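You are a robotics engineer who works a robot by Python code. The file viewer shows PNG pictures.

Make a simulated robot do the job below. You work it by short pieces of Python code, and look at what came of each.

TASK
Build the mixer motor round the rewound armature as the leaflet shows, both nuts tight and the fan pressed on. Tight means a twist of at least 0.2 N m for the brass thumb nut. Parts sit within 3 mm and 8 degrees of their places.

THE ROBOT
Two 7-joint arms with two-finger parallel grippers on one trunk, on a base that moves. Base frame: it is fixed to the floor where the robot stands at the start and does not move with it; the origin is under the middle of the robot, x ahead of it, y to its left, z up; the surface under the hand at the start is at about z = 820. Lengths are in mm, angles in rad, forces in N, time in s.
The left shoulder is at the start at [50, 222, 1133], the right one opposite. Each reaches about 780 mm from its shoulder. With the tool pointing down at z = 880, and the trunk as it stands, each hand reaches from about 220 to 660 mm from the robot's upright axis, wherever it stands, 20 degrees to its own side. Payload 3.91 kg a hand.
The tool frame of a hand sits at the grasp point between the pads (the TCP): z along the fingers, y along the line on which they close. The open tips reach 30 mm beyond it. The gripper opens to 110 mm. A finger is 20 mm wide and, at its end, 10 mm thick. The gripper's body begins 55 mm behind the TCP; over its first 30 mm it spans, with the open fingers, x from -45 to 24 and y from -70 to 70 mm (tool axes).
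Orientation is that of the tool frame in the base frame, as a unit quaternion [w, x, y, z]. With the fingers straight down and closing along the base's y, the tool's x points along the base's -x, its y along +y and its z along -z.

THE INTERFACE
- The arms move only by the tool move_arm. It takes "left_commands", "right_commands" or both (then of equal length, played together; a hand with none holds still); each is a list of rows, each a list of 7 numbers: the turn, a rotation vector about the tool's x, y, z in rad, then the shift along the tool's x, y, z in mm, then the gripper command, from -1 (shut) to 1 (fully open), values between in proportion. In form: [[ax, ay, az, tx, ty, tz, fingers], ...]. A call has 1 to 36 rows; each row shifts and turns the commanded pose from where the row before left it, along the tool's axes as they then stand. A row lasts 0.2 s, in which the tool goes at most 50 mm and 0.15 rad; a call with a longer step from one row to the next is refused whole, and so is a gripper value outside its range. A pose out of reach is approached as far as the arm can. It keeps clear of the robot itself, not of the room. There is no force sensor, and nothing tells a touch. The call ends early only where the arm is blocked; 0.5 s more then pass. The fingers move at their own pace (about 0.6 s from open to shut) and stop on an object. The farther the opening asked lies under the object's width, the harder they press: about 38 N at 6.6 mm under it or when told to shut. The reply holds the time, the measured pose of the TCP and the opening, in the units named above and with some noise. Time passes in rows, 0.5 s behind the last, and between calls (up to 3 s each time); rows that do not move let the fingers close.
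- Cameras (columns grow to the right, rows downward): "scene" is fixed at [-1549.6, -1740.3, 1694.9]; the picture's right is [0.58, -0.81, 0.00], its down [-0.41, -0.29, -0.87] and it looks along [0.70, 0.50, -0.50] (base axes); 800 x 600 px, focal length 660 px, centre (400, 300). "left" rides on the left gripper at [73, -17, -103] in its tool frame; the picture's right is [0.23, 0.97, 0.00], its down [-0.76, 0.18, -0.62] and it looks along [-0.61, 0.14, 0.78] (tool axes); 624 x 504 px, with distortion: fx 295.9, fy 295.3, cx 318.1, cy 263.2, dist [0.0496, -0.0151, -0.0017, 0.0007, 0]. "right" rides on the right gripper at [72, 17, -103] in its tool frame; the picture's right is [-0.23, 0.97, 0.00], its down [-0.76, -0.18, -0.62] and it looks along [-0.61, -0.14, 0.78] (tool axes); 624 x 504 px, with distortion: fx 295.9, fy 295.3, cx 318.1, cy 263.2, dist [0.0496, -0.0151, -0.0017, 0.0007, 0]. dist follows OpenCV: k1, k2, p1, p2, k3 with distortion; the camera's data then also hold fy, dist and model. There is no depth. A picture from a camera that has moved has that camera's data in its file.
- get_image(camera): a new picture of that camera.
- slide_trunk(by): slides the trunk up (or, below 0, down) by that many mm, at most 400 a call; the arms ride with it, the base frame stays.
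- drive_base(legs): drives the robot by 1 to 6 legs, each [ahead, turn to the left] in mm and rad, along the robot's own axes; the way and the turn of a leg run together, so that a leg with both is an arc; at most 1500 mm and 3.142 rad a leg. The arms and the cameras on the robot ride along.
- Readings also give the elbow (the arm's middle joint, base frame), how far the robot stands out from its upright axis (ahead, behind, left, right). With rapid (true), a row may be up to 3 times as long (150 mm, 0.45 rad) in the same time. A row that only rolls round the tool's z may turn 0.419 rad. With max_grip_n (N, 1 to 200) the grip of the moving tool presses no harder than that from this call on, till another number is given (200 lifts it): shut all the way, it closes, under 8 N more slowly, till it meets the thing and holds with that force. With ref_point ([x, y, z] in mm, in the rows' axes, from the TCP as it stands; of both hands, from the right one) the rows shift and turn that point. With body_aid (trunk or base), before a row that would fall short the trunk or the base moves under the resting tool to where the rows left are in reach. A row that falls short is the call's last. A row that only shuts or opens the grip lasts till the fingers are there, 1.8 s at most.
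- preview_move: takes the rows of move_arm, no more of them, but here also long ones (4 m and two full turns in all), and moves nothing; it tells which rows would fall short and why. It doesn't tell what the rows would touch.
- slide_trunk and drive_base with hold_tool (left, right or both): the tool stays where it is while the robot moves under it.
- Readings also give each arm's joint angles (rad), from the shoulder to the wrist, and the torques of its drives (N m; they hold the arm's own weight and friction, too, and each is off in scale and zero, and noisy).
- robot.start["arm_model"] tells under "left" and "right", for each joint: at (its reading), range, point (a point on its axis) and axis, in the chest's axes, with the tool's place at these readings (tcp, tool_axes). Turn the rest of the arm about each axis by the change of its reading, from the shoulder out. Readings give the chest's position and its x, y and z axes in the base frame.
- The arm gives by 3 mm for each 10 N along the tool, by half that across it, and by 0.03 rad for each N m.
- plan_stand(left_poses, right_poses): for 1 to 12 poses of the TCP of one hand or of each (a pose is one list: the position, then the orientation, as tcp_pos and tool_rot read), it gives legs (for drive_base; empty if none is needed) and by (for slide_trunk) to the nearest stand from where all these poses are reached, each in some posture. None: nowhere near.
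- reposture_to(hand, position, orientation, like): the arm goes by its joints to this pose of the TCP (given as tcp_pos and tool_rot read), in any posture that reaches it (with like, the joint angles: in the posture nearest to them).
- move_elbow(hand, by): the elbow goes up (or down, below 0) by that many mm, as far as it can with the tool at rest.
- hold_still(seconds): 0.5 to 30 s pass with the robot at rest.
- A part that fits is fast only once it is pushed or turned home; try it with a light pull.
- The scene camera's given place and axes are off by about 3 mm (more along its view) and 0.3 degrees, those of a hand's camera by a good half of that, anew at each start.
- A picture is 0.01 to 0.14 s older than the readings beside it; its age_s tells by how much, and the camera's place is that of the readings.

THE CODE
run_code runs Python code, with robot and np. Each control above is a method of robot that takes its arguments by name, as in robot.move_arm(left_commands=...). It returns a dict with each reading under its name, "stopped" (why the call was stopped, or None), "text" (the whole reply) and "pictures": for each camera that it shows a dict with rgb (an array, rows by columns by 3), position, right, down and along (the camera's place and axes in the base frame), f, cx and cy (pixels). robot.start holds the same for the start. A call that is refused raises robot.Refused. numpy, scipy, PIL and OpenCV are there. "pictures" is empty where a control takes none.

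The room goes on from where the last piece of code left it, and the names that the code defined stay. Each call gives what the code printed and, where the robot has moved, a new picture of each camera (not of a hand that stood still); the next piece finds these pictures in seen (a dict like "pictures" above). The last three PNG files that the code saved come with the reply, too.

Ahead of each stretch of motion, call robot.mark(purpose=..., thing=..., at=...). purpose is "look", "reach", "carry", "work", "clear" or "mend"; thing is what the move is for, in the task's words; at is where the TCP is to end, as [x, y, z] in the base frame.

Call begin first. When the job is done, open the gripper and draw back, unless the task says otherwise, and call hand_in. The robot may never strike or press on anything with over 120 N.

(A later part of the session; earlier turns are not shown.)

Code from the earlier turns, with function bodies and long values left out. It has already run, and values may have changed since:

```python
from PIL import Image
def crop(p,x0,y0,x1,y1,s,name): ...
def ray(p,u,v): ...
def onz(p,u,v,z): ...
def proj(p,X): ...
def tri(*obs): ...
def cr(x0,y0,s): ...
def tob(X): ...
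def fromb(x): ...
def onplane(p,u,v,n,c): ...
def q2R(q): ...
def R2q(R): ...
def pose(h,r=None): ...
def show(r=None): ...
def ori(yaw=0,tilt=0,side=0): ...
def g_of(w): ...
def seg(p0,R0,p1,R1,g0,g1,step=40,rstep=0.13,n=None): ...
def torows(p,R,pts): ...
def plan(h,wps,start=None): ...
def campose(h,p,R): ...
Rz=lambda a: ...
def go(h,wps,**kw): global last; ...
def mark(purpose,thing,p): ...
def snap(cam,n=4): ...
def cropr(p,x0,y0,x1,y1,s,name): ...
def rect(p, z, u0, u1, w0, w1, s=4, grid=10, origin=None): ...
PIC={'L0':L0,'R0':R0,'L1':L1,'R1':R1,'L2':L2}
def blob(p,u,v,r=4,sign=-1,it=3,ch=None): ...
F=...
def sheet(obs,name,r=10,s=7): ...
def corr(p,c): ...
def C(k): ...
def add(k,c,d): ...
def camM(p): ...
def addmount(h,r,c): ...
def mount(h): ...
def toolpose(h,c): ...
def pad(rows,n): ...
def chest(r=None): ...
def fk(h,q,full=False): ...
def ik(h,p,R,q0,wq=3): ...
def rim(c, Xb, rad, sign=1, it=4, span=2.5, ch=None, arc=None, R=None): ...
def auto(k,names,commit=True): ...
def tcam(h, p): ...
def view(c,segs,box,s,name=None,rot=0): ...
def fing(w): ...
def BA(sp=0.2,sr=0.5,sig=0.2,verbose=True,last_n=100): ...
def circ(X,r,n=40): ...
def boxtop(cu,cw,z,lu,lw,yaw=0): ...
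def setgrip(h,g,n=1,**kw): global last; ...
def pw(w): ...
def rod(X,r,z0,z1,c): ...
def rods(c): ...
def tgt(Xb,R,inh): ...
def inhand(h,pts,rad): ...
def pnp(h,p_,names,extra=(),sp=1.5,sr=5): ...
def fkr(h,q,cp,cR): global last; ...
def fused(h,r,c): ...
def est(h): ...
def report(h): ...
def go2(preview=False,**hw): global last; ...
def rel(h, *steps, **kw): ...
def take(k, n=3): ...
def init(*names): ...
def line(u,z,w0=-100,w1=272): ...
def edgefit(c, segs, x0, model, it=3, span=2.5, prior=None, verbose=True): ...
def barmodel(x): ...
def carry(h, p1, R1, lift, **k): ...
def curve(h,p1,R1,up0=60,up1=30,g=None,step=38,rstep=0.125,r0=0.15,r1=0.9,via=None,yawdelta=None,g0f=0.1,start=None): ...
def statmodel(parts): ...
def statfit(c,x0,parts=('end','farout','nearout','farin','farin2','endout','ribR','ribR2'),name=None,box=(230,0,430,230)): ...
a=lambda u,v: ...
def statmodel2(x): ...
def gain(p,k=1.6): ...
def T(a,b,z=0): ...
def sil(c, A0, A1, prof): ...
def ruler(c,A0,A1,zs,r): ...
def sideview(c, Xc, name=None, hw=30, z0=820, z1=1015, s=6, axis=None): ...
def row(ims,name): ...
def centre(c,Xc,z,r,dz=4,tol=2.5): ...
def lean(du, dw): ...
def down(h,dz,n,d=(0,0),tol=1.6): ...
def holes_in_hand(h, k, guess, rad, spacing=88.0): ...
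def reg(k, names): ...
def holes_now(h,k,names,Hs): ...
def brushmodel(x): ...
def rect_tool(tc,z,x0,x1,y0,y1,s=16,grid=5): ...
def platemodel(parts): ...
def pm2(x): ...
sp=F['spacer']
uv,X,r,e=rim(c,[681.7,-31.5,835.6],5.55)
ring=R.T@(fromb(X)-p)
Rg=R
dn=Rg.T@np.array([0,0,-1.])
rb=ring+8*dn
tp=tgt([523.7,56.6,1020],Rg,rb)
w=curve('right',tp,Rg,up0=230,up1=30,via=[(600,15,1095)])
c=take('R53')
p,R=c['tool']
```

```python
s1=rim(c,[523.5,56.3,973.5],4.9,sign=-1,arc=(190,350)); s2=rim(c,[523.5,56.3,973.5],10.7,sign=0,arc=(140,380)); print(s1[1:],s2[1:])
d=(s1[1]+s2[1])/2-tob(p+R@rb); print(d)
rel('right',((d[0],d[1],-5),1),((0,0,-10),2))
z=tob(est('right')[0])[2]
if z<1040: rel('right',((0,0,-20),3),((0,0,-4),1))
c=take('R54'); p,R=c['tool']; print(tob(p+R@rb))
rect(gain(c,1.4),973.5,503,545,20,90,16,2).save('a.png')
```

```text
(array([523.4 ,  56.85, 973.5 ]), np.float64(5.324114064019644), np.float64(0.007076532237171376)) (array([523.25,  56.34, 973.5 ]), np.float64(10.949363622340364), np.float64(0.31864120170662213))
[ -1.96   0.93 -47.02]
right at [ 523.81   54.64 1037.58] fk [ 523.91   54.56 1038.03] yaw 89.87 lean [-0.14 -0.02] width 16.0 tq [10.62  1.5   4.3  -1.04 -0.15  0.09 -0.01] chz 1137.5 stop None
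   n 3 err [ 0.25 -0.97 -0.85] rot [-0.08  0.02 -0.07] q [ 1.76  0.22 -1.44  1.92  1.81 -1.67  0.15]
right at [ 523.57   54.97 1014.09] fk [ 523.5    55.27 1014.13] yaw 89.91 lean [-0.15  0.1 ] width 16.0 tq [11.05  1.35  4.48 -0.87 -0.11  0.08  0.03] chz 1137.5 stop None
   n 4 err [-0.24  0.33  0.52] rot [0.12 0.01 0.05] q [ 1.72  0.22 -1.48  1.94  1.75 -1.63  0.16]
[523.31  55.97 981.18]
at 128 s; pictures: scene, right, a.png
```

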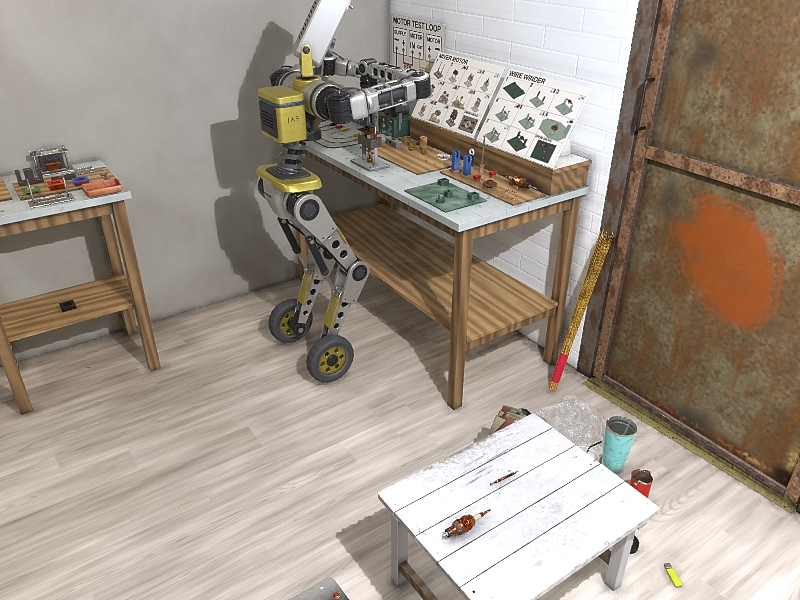

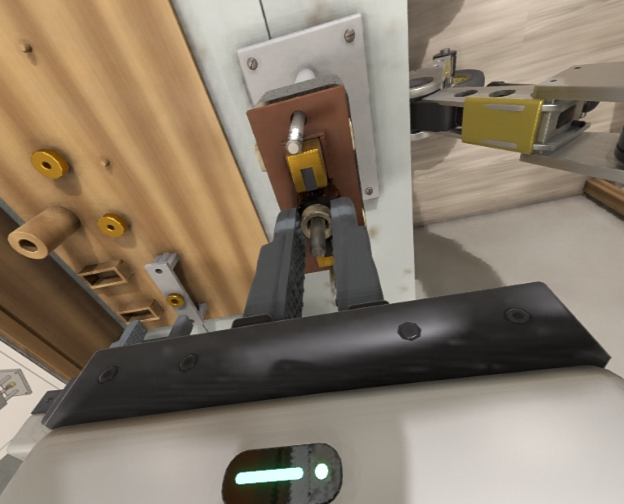

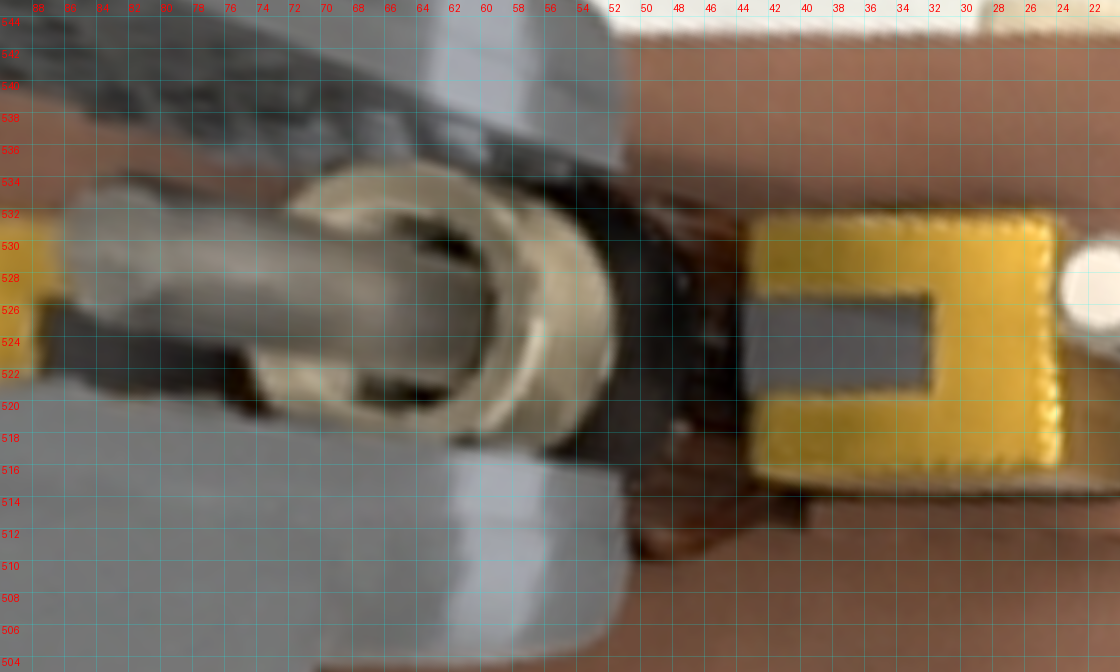

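```python
rel('right',((0.2,1.0,-1),1),((0,0,-5),2))
z=tob(est('right')[0])[2]
if z<1009.3: down('right',3.5,2)
c=take('R55'); p,R=c['tool']; print(tob(p+R@rb))
rect(gain(c,1.4),973.5,503,545,20,90,16,2).save('a.png')
```

```text
right at [ 524.07   56.8  1009.49] fk [ 524.     56.82 1009.72] yaw 89.87 lean [-0.08  0.07] width 16.0 tq [10.04  0.55  3.69 -1.3  -0.19  0.11 -0.02] chz 1137.6 stop None
   n 3 err [0.3  0.84 1.4 ] rot [-0.03 -0.07 -0.04] q [ 1.71  0.21 -1.49  1.94  1.74 -1.62  0.17]
[523.86  57.79 976.58]
at 129 s; pictures: scene, right, a.png
```

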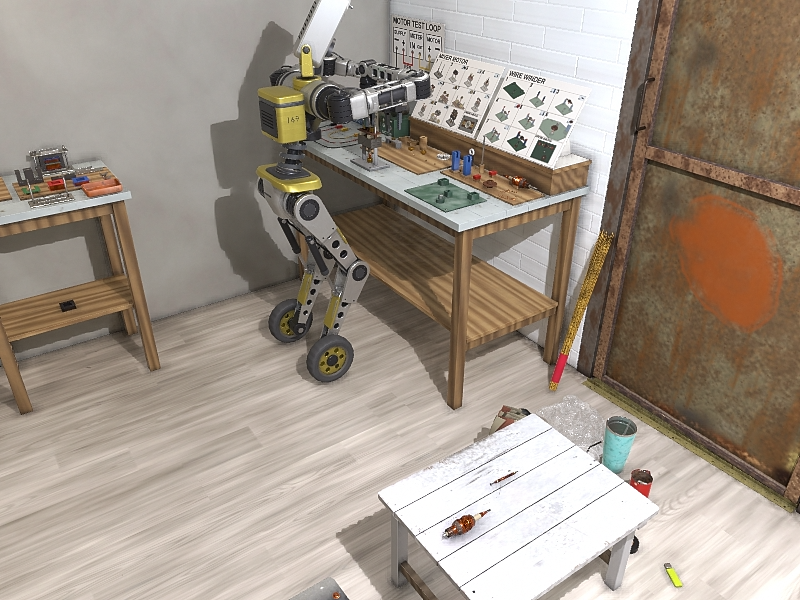

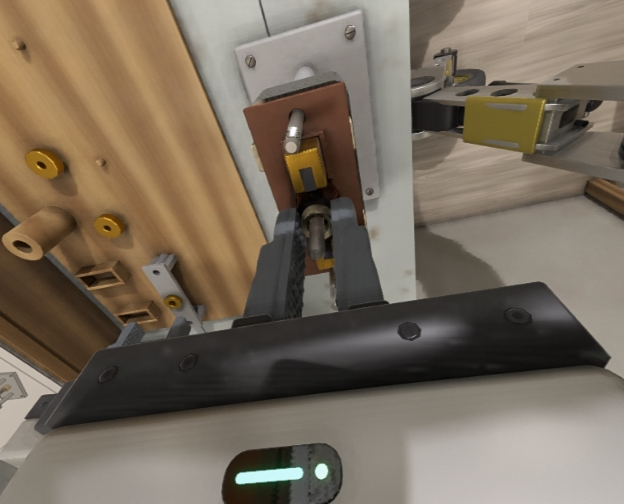

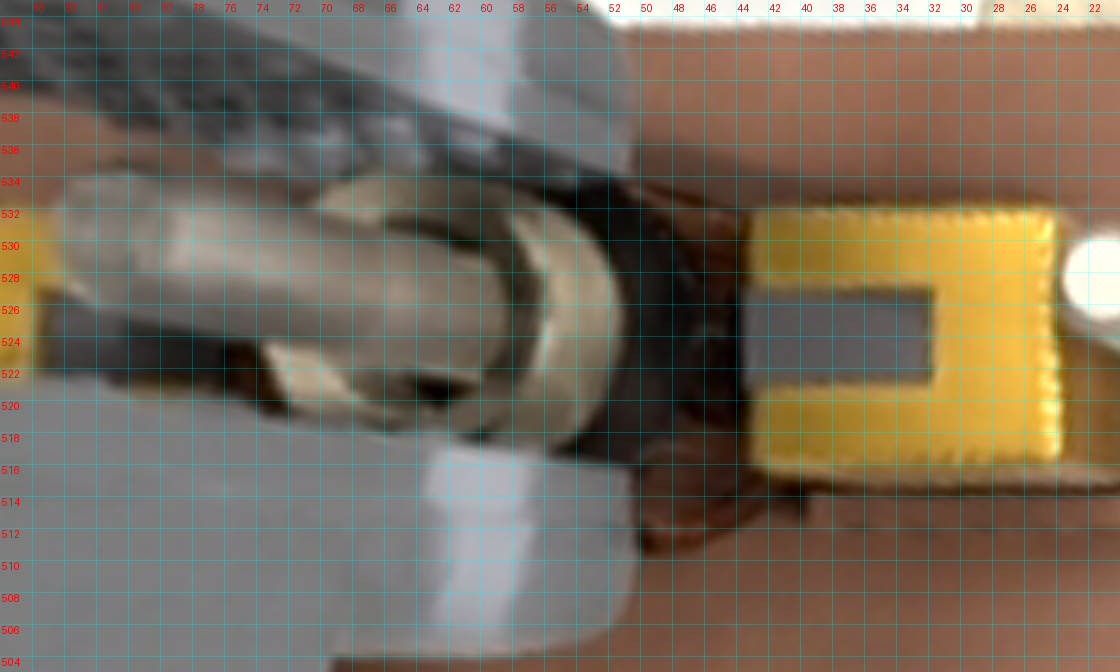

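```python
mark('mend','spacer resting on the shaft sleeve',(524.4,56,1006.5))
rel('right',((0.2,-0.3,1.6),1),((0.3,-0.6,0),1),((0,0,-2.5),1))
z=tob(est('right')[0])[2]
if z<1008.2: down('right',3,2)
c=take('R56'); p,R=c['tool']; print(tob(p+R@rb))
rect(gain(c,1.4),973.5,503,545,20,90,16,2).save('a.png')
```

```text
right at [ 524.79   56.1  1009.05] fk [ 524.31   56.31 1009.37] yaw 89.89 lean [-0.13  0.13] width 16.0 tq [ 9.34  0.2   2.97 -0.73 -0.24  0.15  0.06] chz 1137.6 stop None
   n 3 err [0.21 0.19 0.46] rot [0.06 0.05 0.02] q [ 1.71  0.21 -1.49  1.94  1.74 -1.62  0.16]
[524.53  57.11 976.15]
at 130 s; pictures: scene, a.png
```

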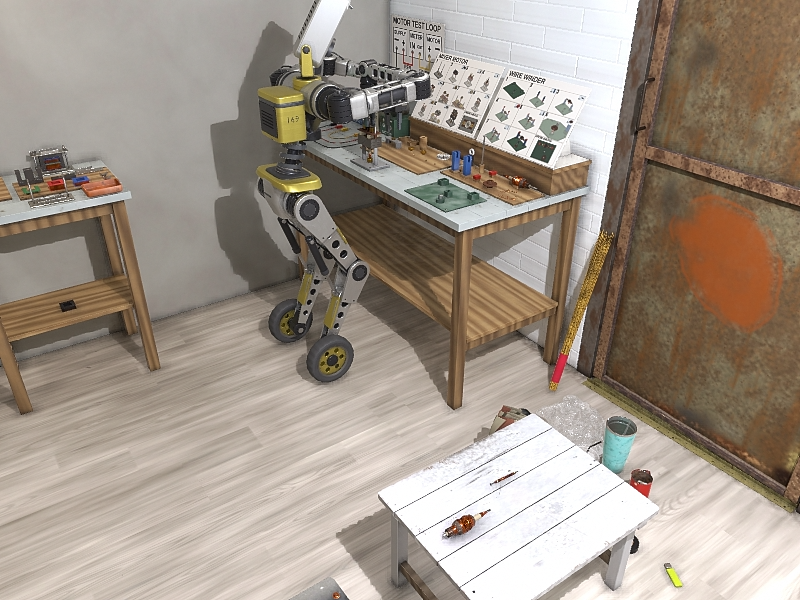

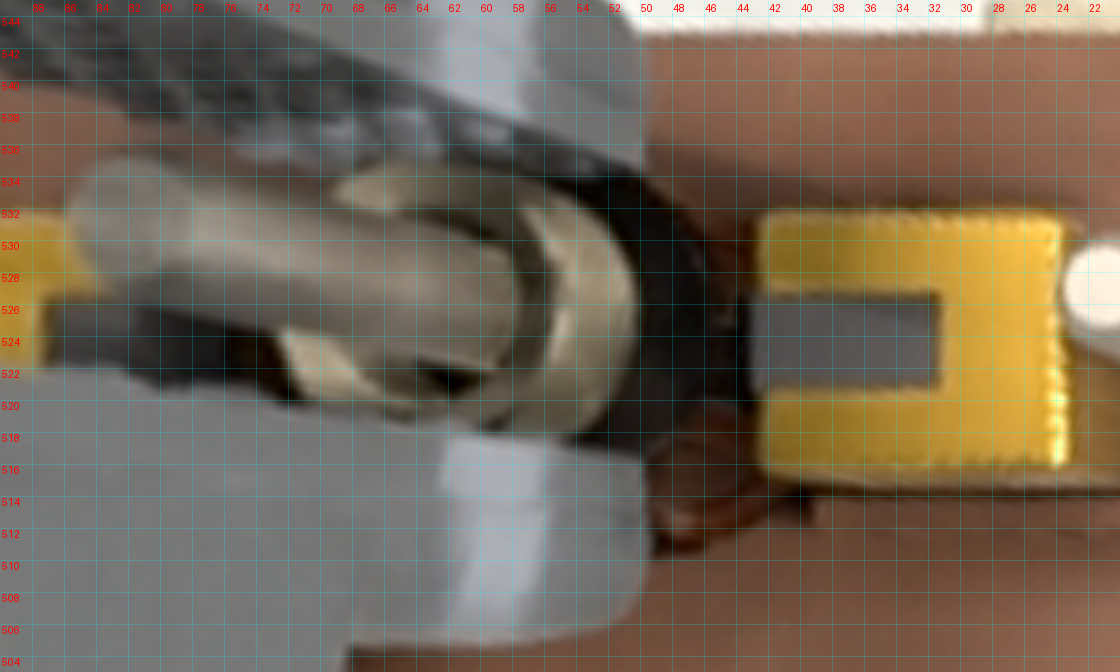

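```python
rel('right',((0,0,3.8),1))
c=take('R57',6); p,R=c['tool']; print(tob(p+R@rb))
rect(gain(c,2.2),973.5,508,540,38,90,24,2).save('a.png')
row([Image.fromarray(gain(PIC[k],1.6)['rgb']).crop((295,195,340,250)).resize((450,550),Image.BICUBIC) for k in ('R52','R54','R57')],'b.png')
```

```text
right at [ 525.11   56.13 1010.02] fk [ 524.62   55.95 1010.15] yaw 89.89 lean [-0.09 -0.  ] width 16.0 tq [11.34  0.54  4.46 -1.2  -0.05 -0.02 -0.02] chz 1137.4 stop None
   n 1 err [ 0.33  0.04 -2.83] rot [-0.13 -0.04  0.  ] q [ 1.71  0.21 -1.49  1.94  1.74 -1.63  0.16]
[524.88  57.08 977.12]
at 130 s; pictures: scene, a.png, b.png
```

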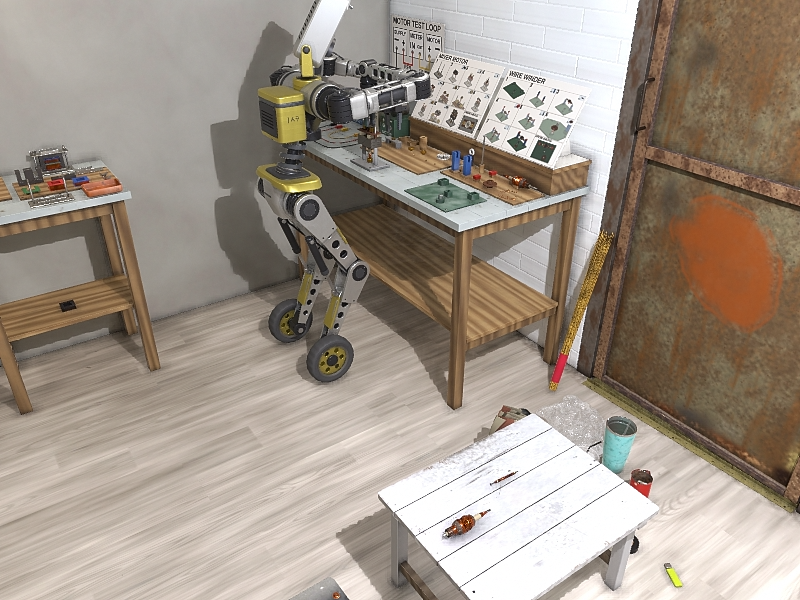

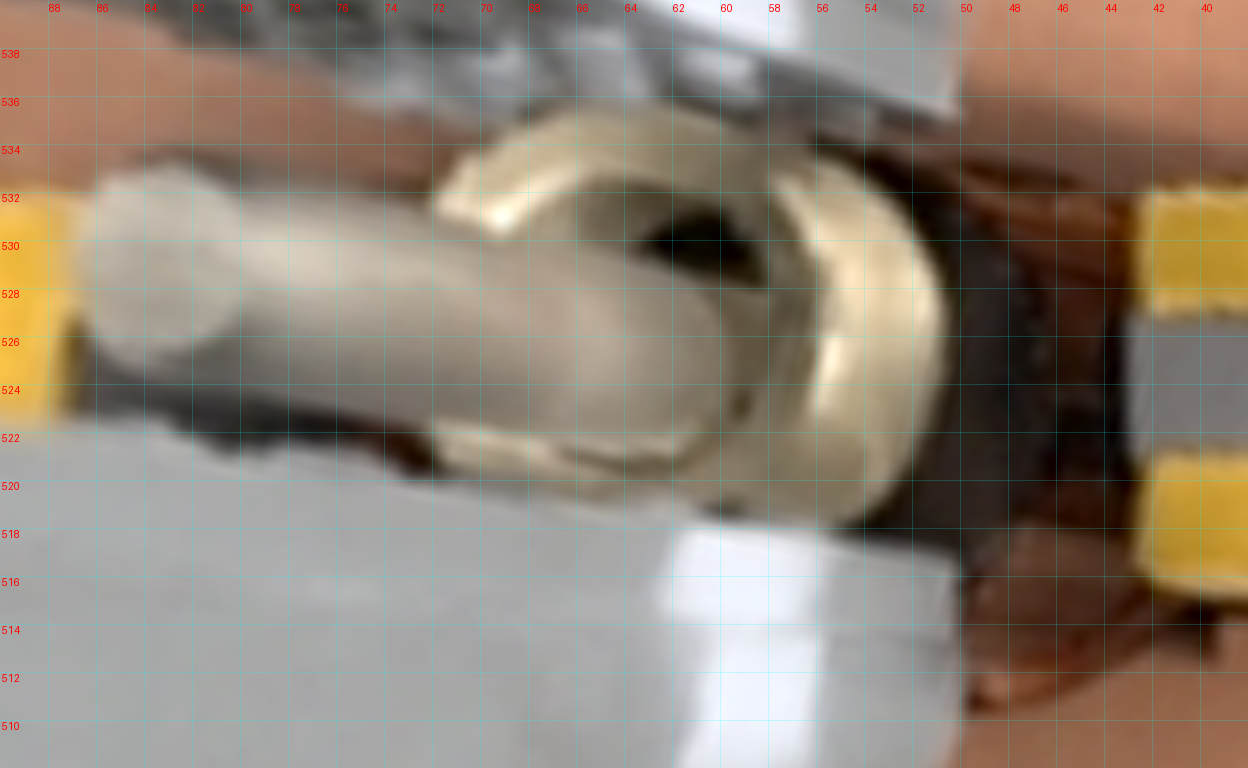

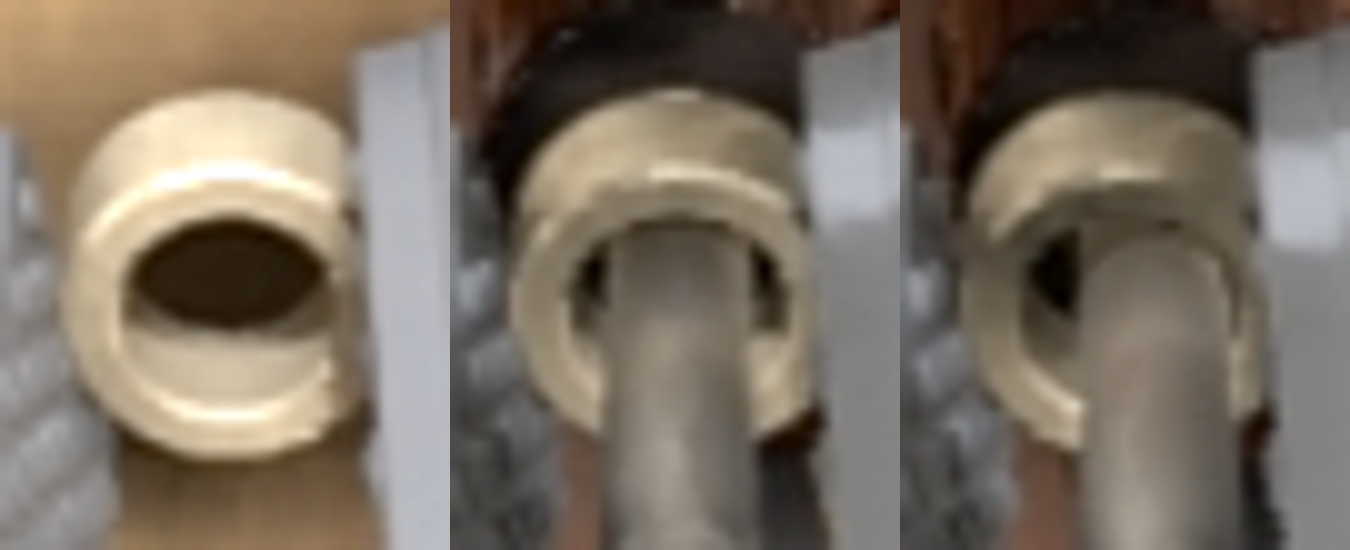

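```python
rel('right',((-1.2,0,0),1))
c=take('R58',6); p,R=c['tool']; print(tob(p+R@rb))
rect(gain(c,2.2),973.5,508,540,38,90,24,2).save('a.png')
```

```text
right at [ 523.08   55.87 1010.21] fk [ 522.82   55.59 1010.05] yaw 89.94 lean [-0.13 -0.05] width 16.0 tq [11.46  1.43  4.64 -0.88 -0.08  0.06  0.03] chz 1137.5 stop None
   n 1 err [-0.82 -0.26  0.18] rot [-0.05  0.04  0.05] q [ 1.71  0.21 -1.49  1.94  1.74 -1.63  0.17]
[522.83  56.79 977.3 ]
at 131 s; pictures: scene, a.png
```

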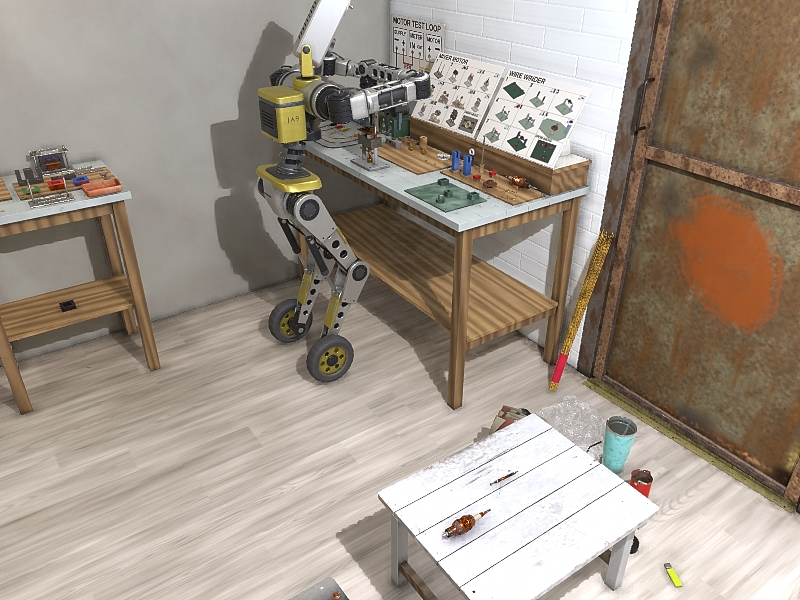

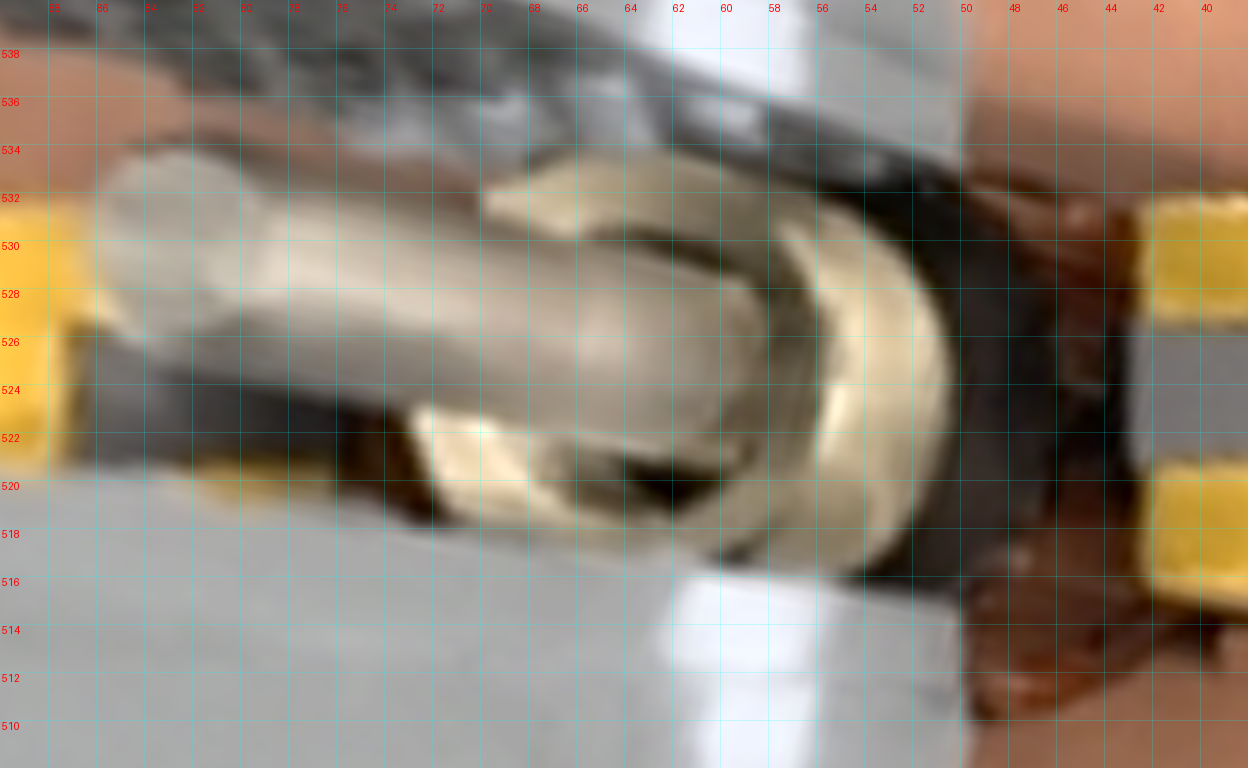

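```python
ims=[]
for i in range(4):
    last=robot.hold_still(seconds=0.5)
    c=take('R59',2); ims.append(rect(gain(c,2.2),973.5,512,538,44,90,14,2)); print(last['clock'],tob(c['tool'][0]))
im=Image.new('RGB',(2*ims[0].width,2*ims[0].height))
for i,t in enumerate(ims): im.paste(t,((i%2)*t.width,(i//2)*t.height))
im.save('a.png')
```

```text
131.1 [ 523.16   56.02 1010.55]
131.6 [ 523.18   55.81 1010.26]
132.1 [ 523.17   55.83 1010.24]
132.7 [ 523.16   55.85 1010.21]
at 133 s; pictures: scene, a.png
```

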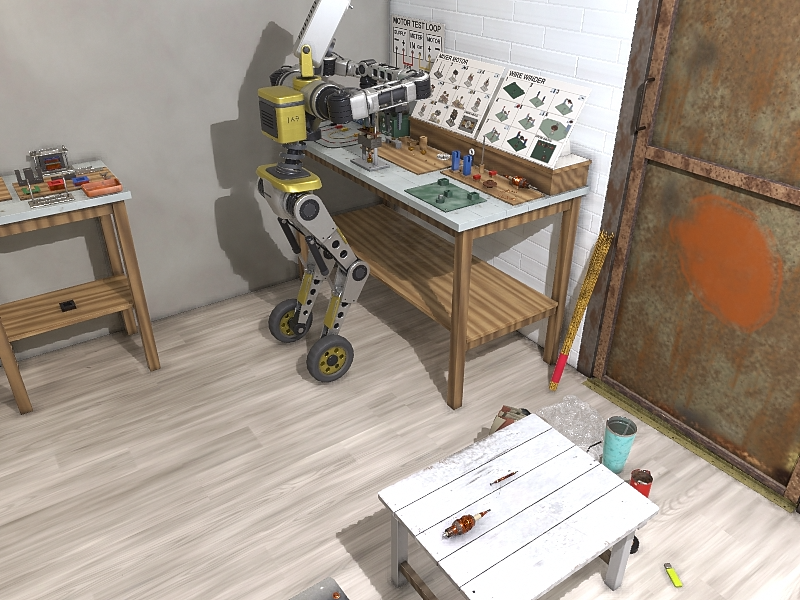

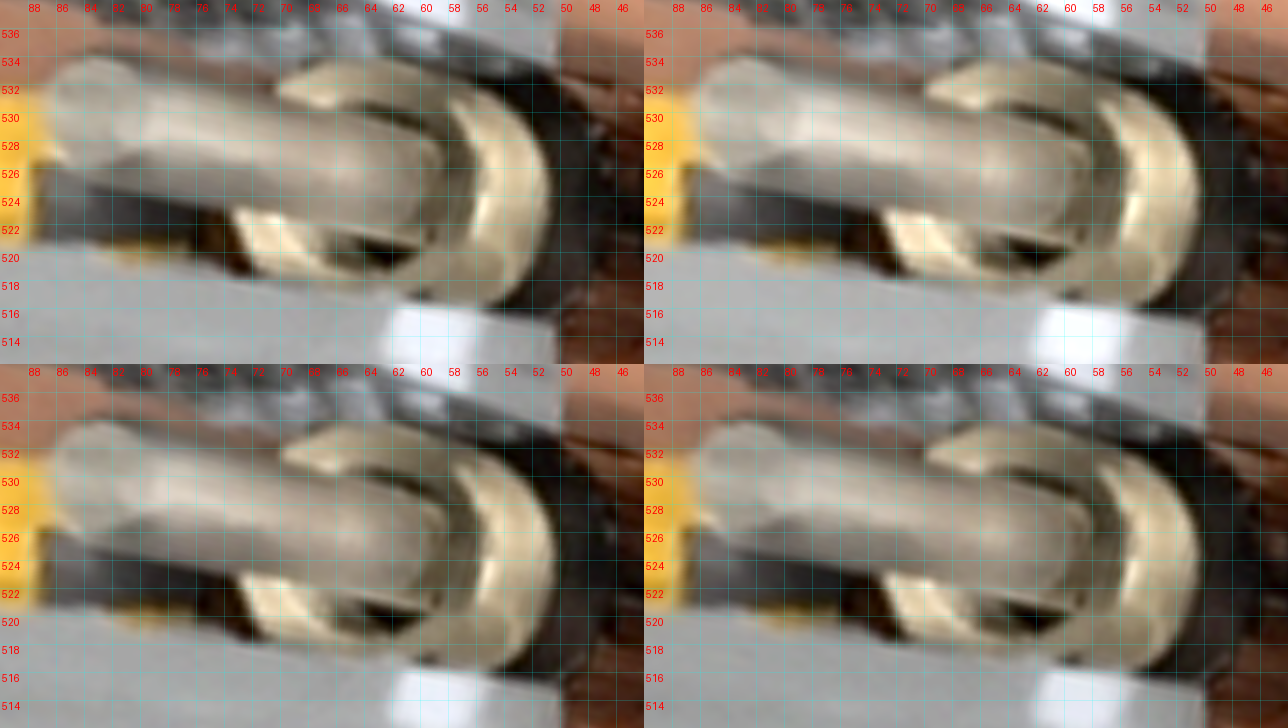

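```python
rel('right',((0.7,-0.4,0),1))
c=take('R60',4); p,R=c['tool']; print(tob(p+R@rb))
rect(gain(c,2.2),973.5,508,540,38,90,24,2).save('a.png')
```

```text
right at [ 523.81   55.67 1009.66] fk [ 523.44   55.41 1010.08] yaw 90.01 lean [-0.06  0.01] width 16.0 tq [10.61  1.34  4.5  -1.29 -0.09 -0.02 -0.04] chz 1137.5 stop None
   n 1 err [-0.06  0.22 -0.55] rot [ 0.06 -0.07  0.12] q [ 1.71  0.22 -1.49  1.94  1.74 -1.63  0.16]
[523.59  56.63 976.74]
at 133 s; pictures: scene, a.png
```

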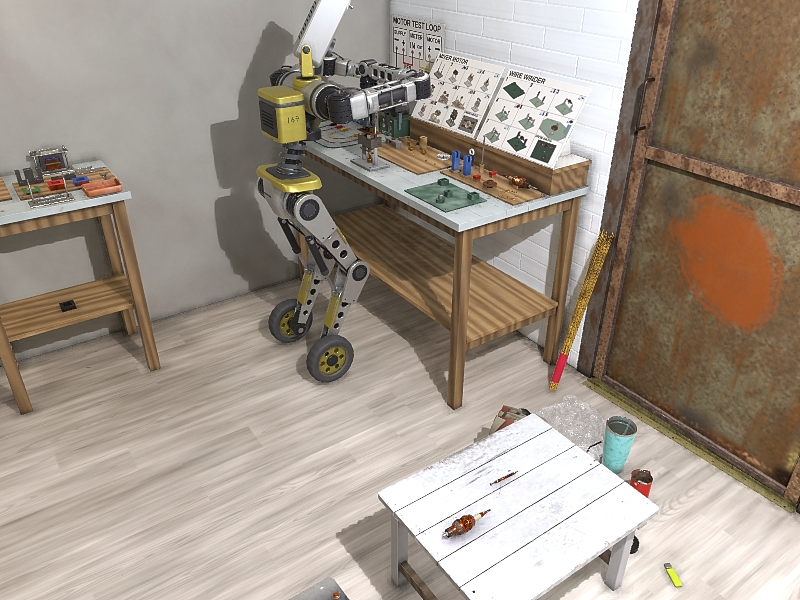

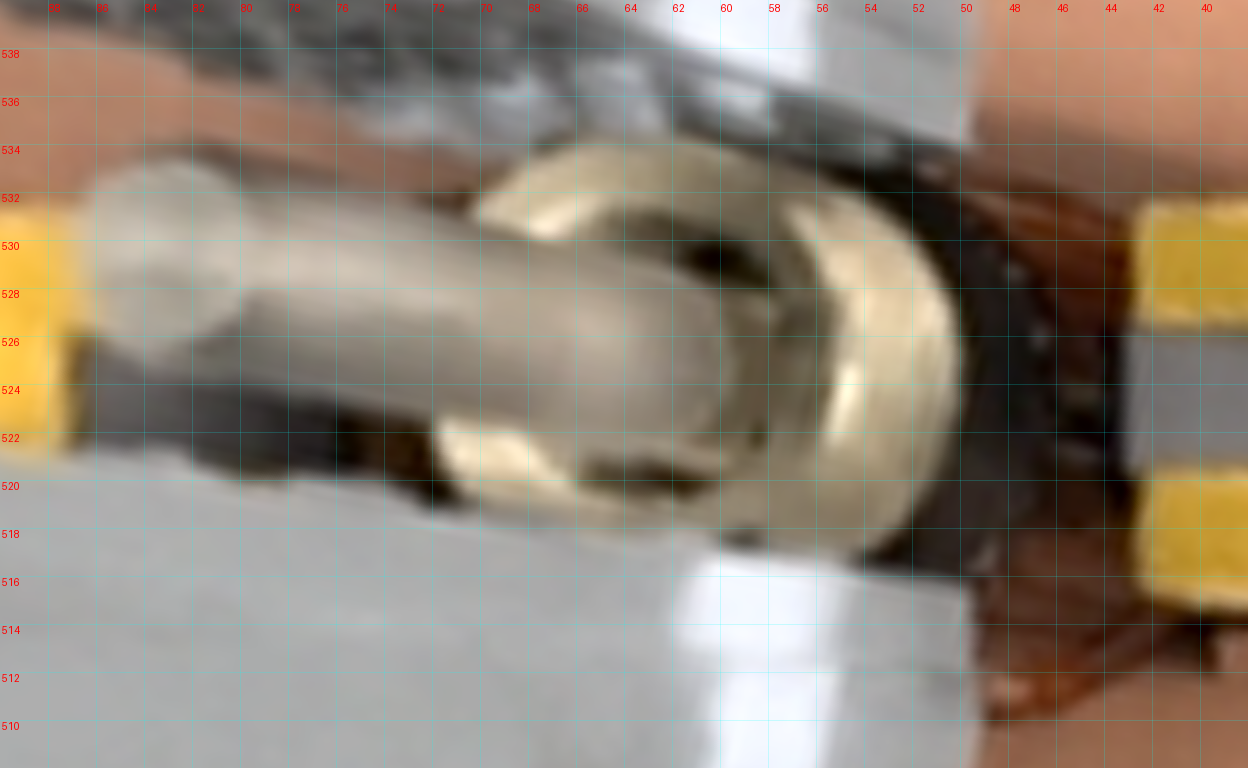

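```python
mark('carry','spacer',(523.6,55.7,1006.3))
down('right',5,3)
c=take('R61',4); p,R=c['tool']; print(tob(p+R@rb))
rect(gain(c,2.2),973.5,508,540,38,90,24,2).save('a.png')
```

```text
right at [ 524.38   55.89 1009.14] fk [ 524.     55.79 1009.71] yaw 89.91 lean [0.03 0.26] width 16.0 tq [ 8.08  0.12  1.8  -0.83 -0.26  0.06  0.  ] chz 1137.7 stop None
   n 3 err [0.58 0.22 4.49] rot [ 0.25 -0.09 -0.1 ] q [ 1.71  0.22 -1.49  1.94  1.74 -1.62  0.16]
[524.23  56.98 976.23]
at 134 s; pictures: scene, a.png
```

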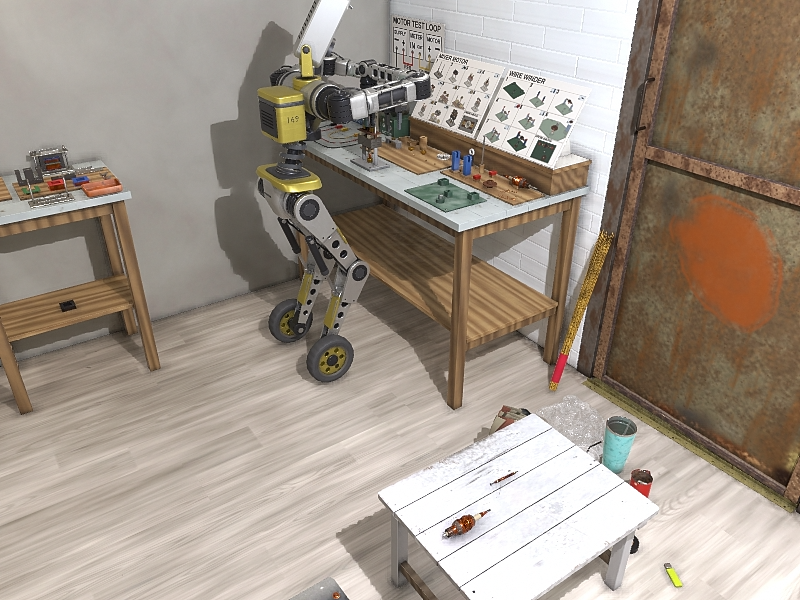

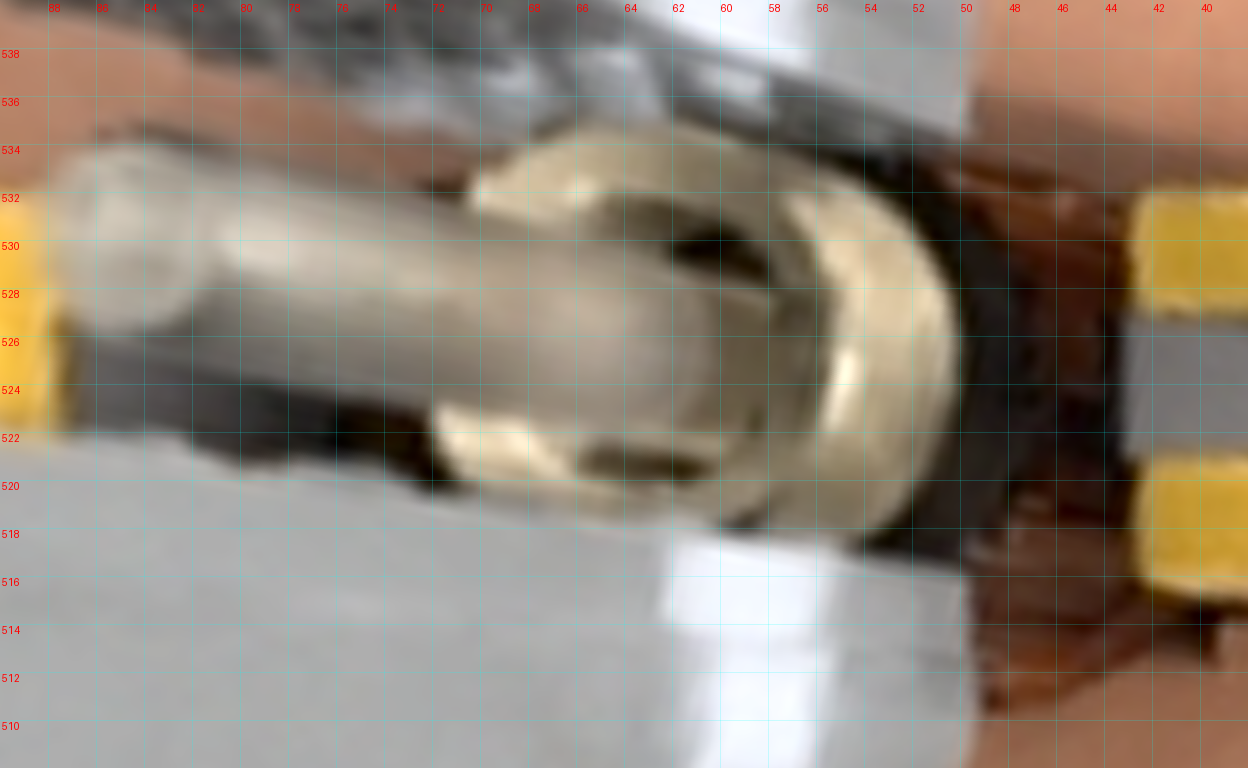

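```python
def cr_(k,box,s,rot=180): return Image.fromarray(PIC[k]['rgb']).crop(box).resize((int((box[2]-box[0])*s),int((box[3]-box[1])*s)),Image.LANCZOS).rotate(rot)
row([cr_('L22',(295,225,365,285),10),cr_('L23',(290,245,360,305),10)],'a.png')
row([cr_('L2',(325,0,410,45),8),cr_('L2',(240,115,305,185),10)],'b.png')
row([cr_('R9',(165,160,215,220),11),cr_('R38',(150,255,220,335),8),cr_('L17',(540,20,624,125),6)],'c.png')
```

```text
at 134 s; pictures: a.png, b.png, c.png
```

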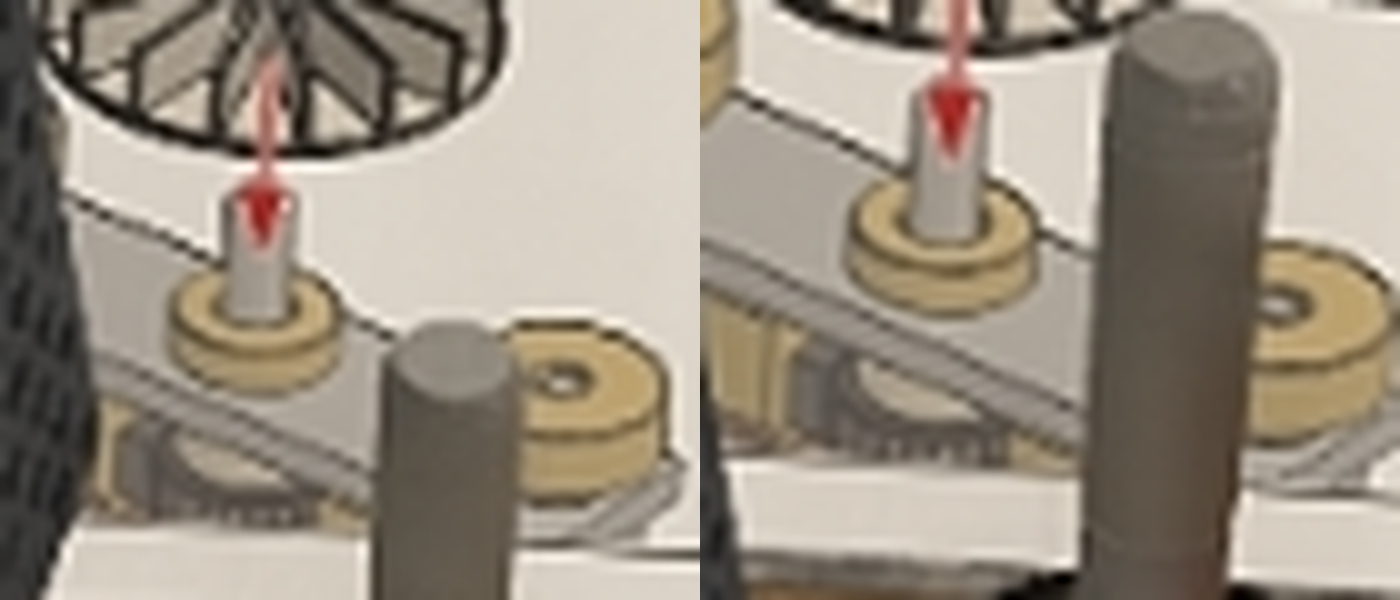

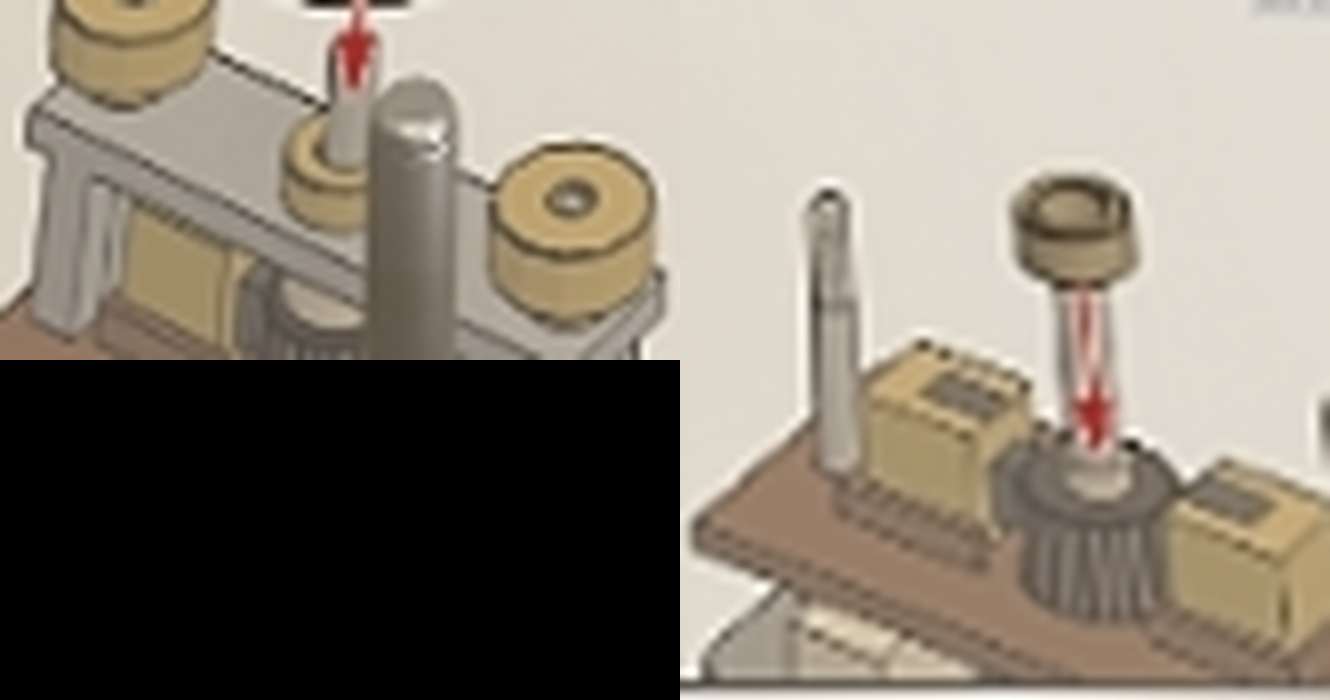

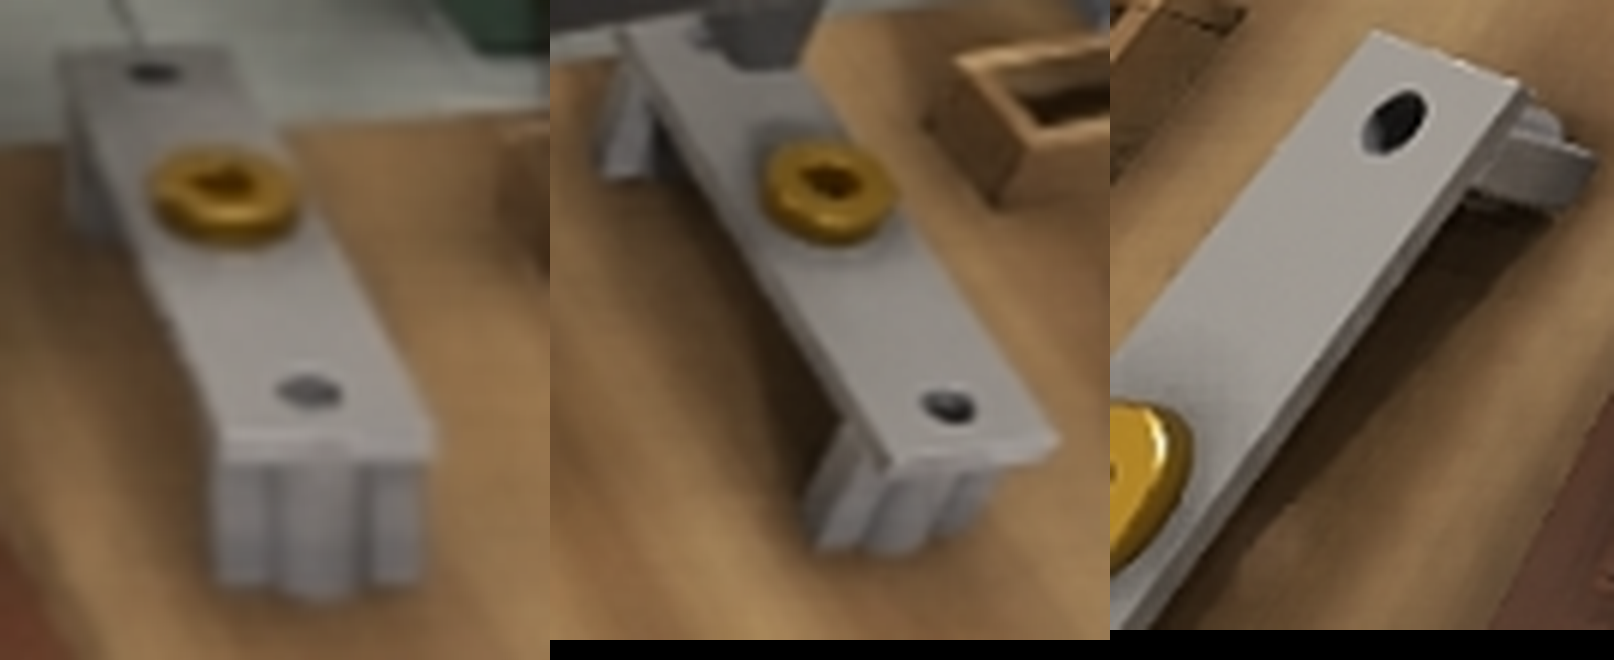

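```python
ims=[]
for k in ('R53','R54','R55','R56','R57','R58','R60','R61'):
    cc=C(k); p,R=cc['tool']
    tp_=rim(cc,[523.8,56.8,1010],3.1,sign=0,span=2.5,it=5) if k!='R53' else None
    rt=rim(cc,[523.4,12.8,1001],2.1,sign=-1,span=2.5,it=5)
    cm=rim(cc,[523.6,57,973.5],10.8,sign=0,arc=(215,325),span=1.5)
    print(k,'ring',tob(p+R@rb),'rod top',rt[1][:2],round(rt[2],2),'shaft top',None if tp_ is None else (tp_[1][:2],round(tp_[2],2),round(tp_[3],2)))
    if k!='R53': ims.append(rect(gain(cc,1.8),1010,516,532,48,66,17,1))
im=Image.new('RGB',(4*ims[0].width,2*ims[0].height))
for i,t in enumerate(ims): im.paste(t,((i%4)*t.width,(i//4)*t.height))
im.save('a.png')
row([sideview(C('L22'),[813,81.6,975],z0=955,z1=1012,s=14,hw=14),sideview(C('L23'),[813,81,975],z0=955,z1=1012,s=14,hw=14),sideview(C('R29'),[523.5,57,975],z0=960,z1=1017,s=14,hw=14)],'b.png')
```

```text
R53 ring [ 525.28   55.66 1020.52] rod top [522.67  13.27] 2.02 shaft top None
R54 ring [523.31  55.97 981.18] rod top [522.89  13.33] 2.01 shaft top (array([523.39,  56.72]), np.float64(2.89), np.float64(0.31))
R55 ring [523.86  57.79 976.58] rod top [523.32  13.27] 2.01 shaft top (array([523.69,  56.52]), np.float64(3.06), np.float64(0.38))
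R56 ring [524.53  57.11 976.15] rod top [523.    13.06] 1.98 shaft top (array([524.87,  55.29]), np.float64(2.8), np.float64(0.1))
R57 ring [524.88  57.08 977.12] rod top [523.32  13.12] 1.98 shaft top (array([523.3 ,  56.74]), np.float64(2.89), np.float64(0.2))
R58 ring [522.83  56.79 977.3 ] rod top [522.97  13.03] 1.99 shaft top (array([523.1 ,  56.23]), np.float64(3.1), np.float64(0.3))
R60 ring [523.59  56.63 976.74] rod top [522.75  13.27] 1.98 shaft top (array([523.18,  56.39]), np.float64(2.94), np.float64(0.28))
R61 ring [524.23  56.98 976.23] rod top [523.22  13.17] 1.99 shaft top (array([523.83,  57.18]), np.float64(2.88), np.float64(0.21))
at 134 s; pictures: a.png, b.png
```

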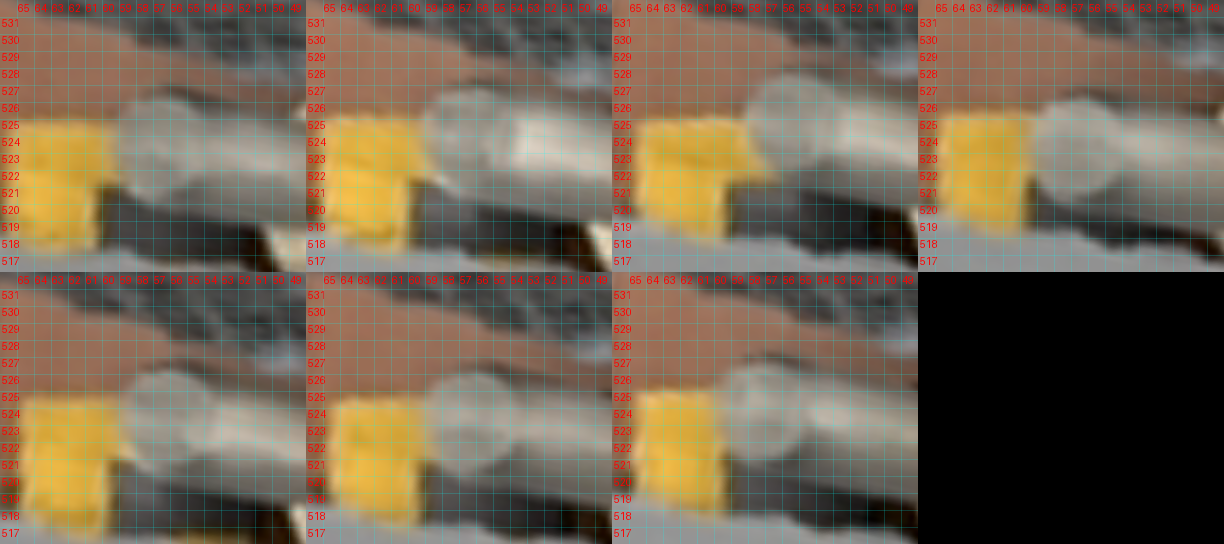

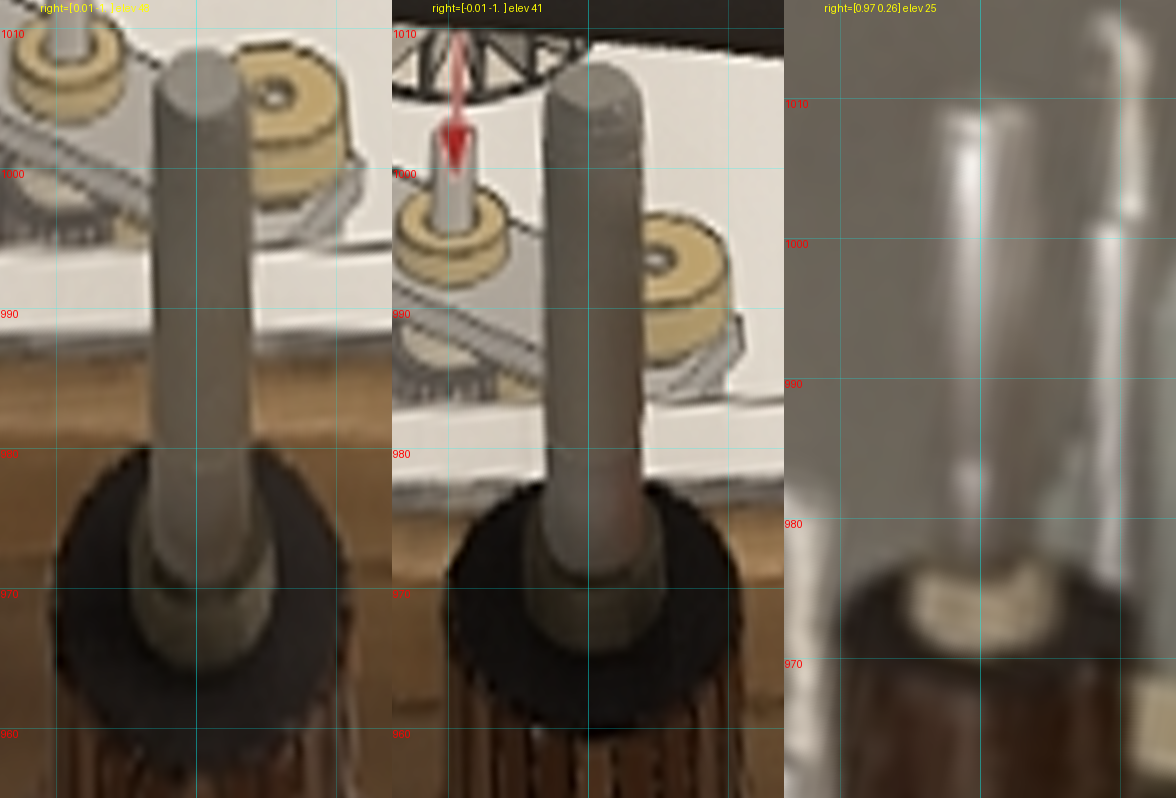

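```python
c=take('R62')
im=rect(gain(c,2.2),973.5,508,540,38,90,24,2); im.save('a.png') if hasattr(im,'save') else None
crop(gain(c,1.6),200,130,440,370,4,'b.png')
print(ring,rb)
```

```text
[-0.9   0.14 24.91] [-0.95  0.17 32.91]
at 134 s; pictures: a.png, b.png
```

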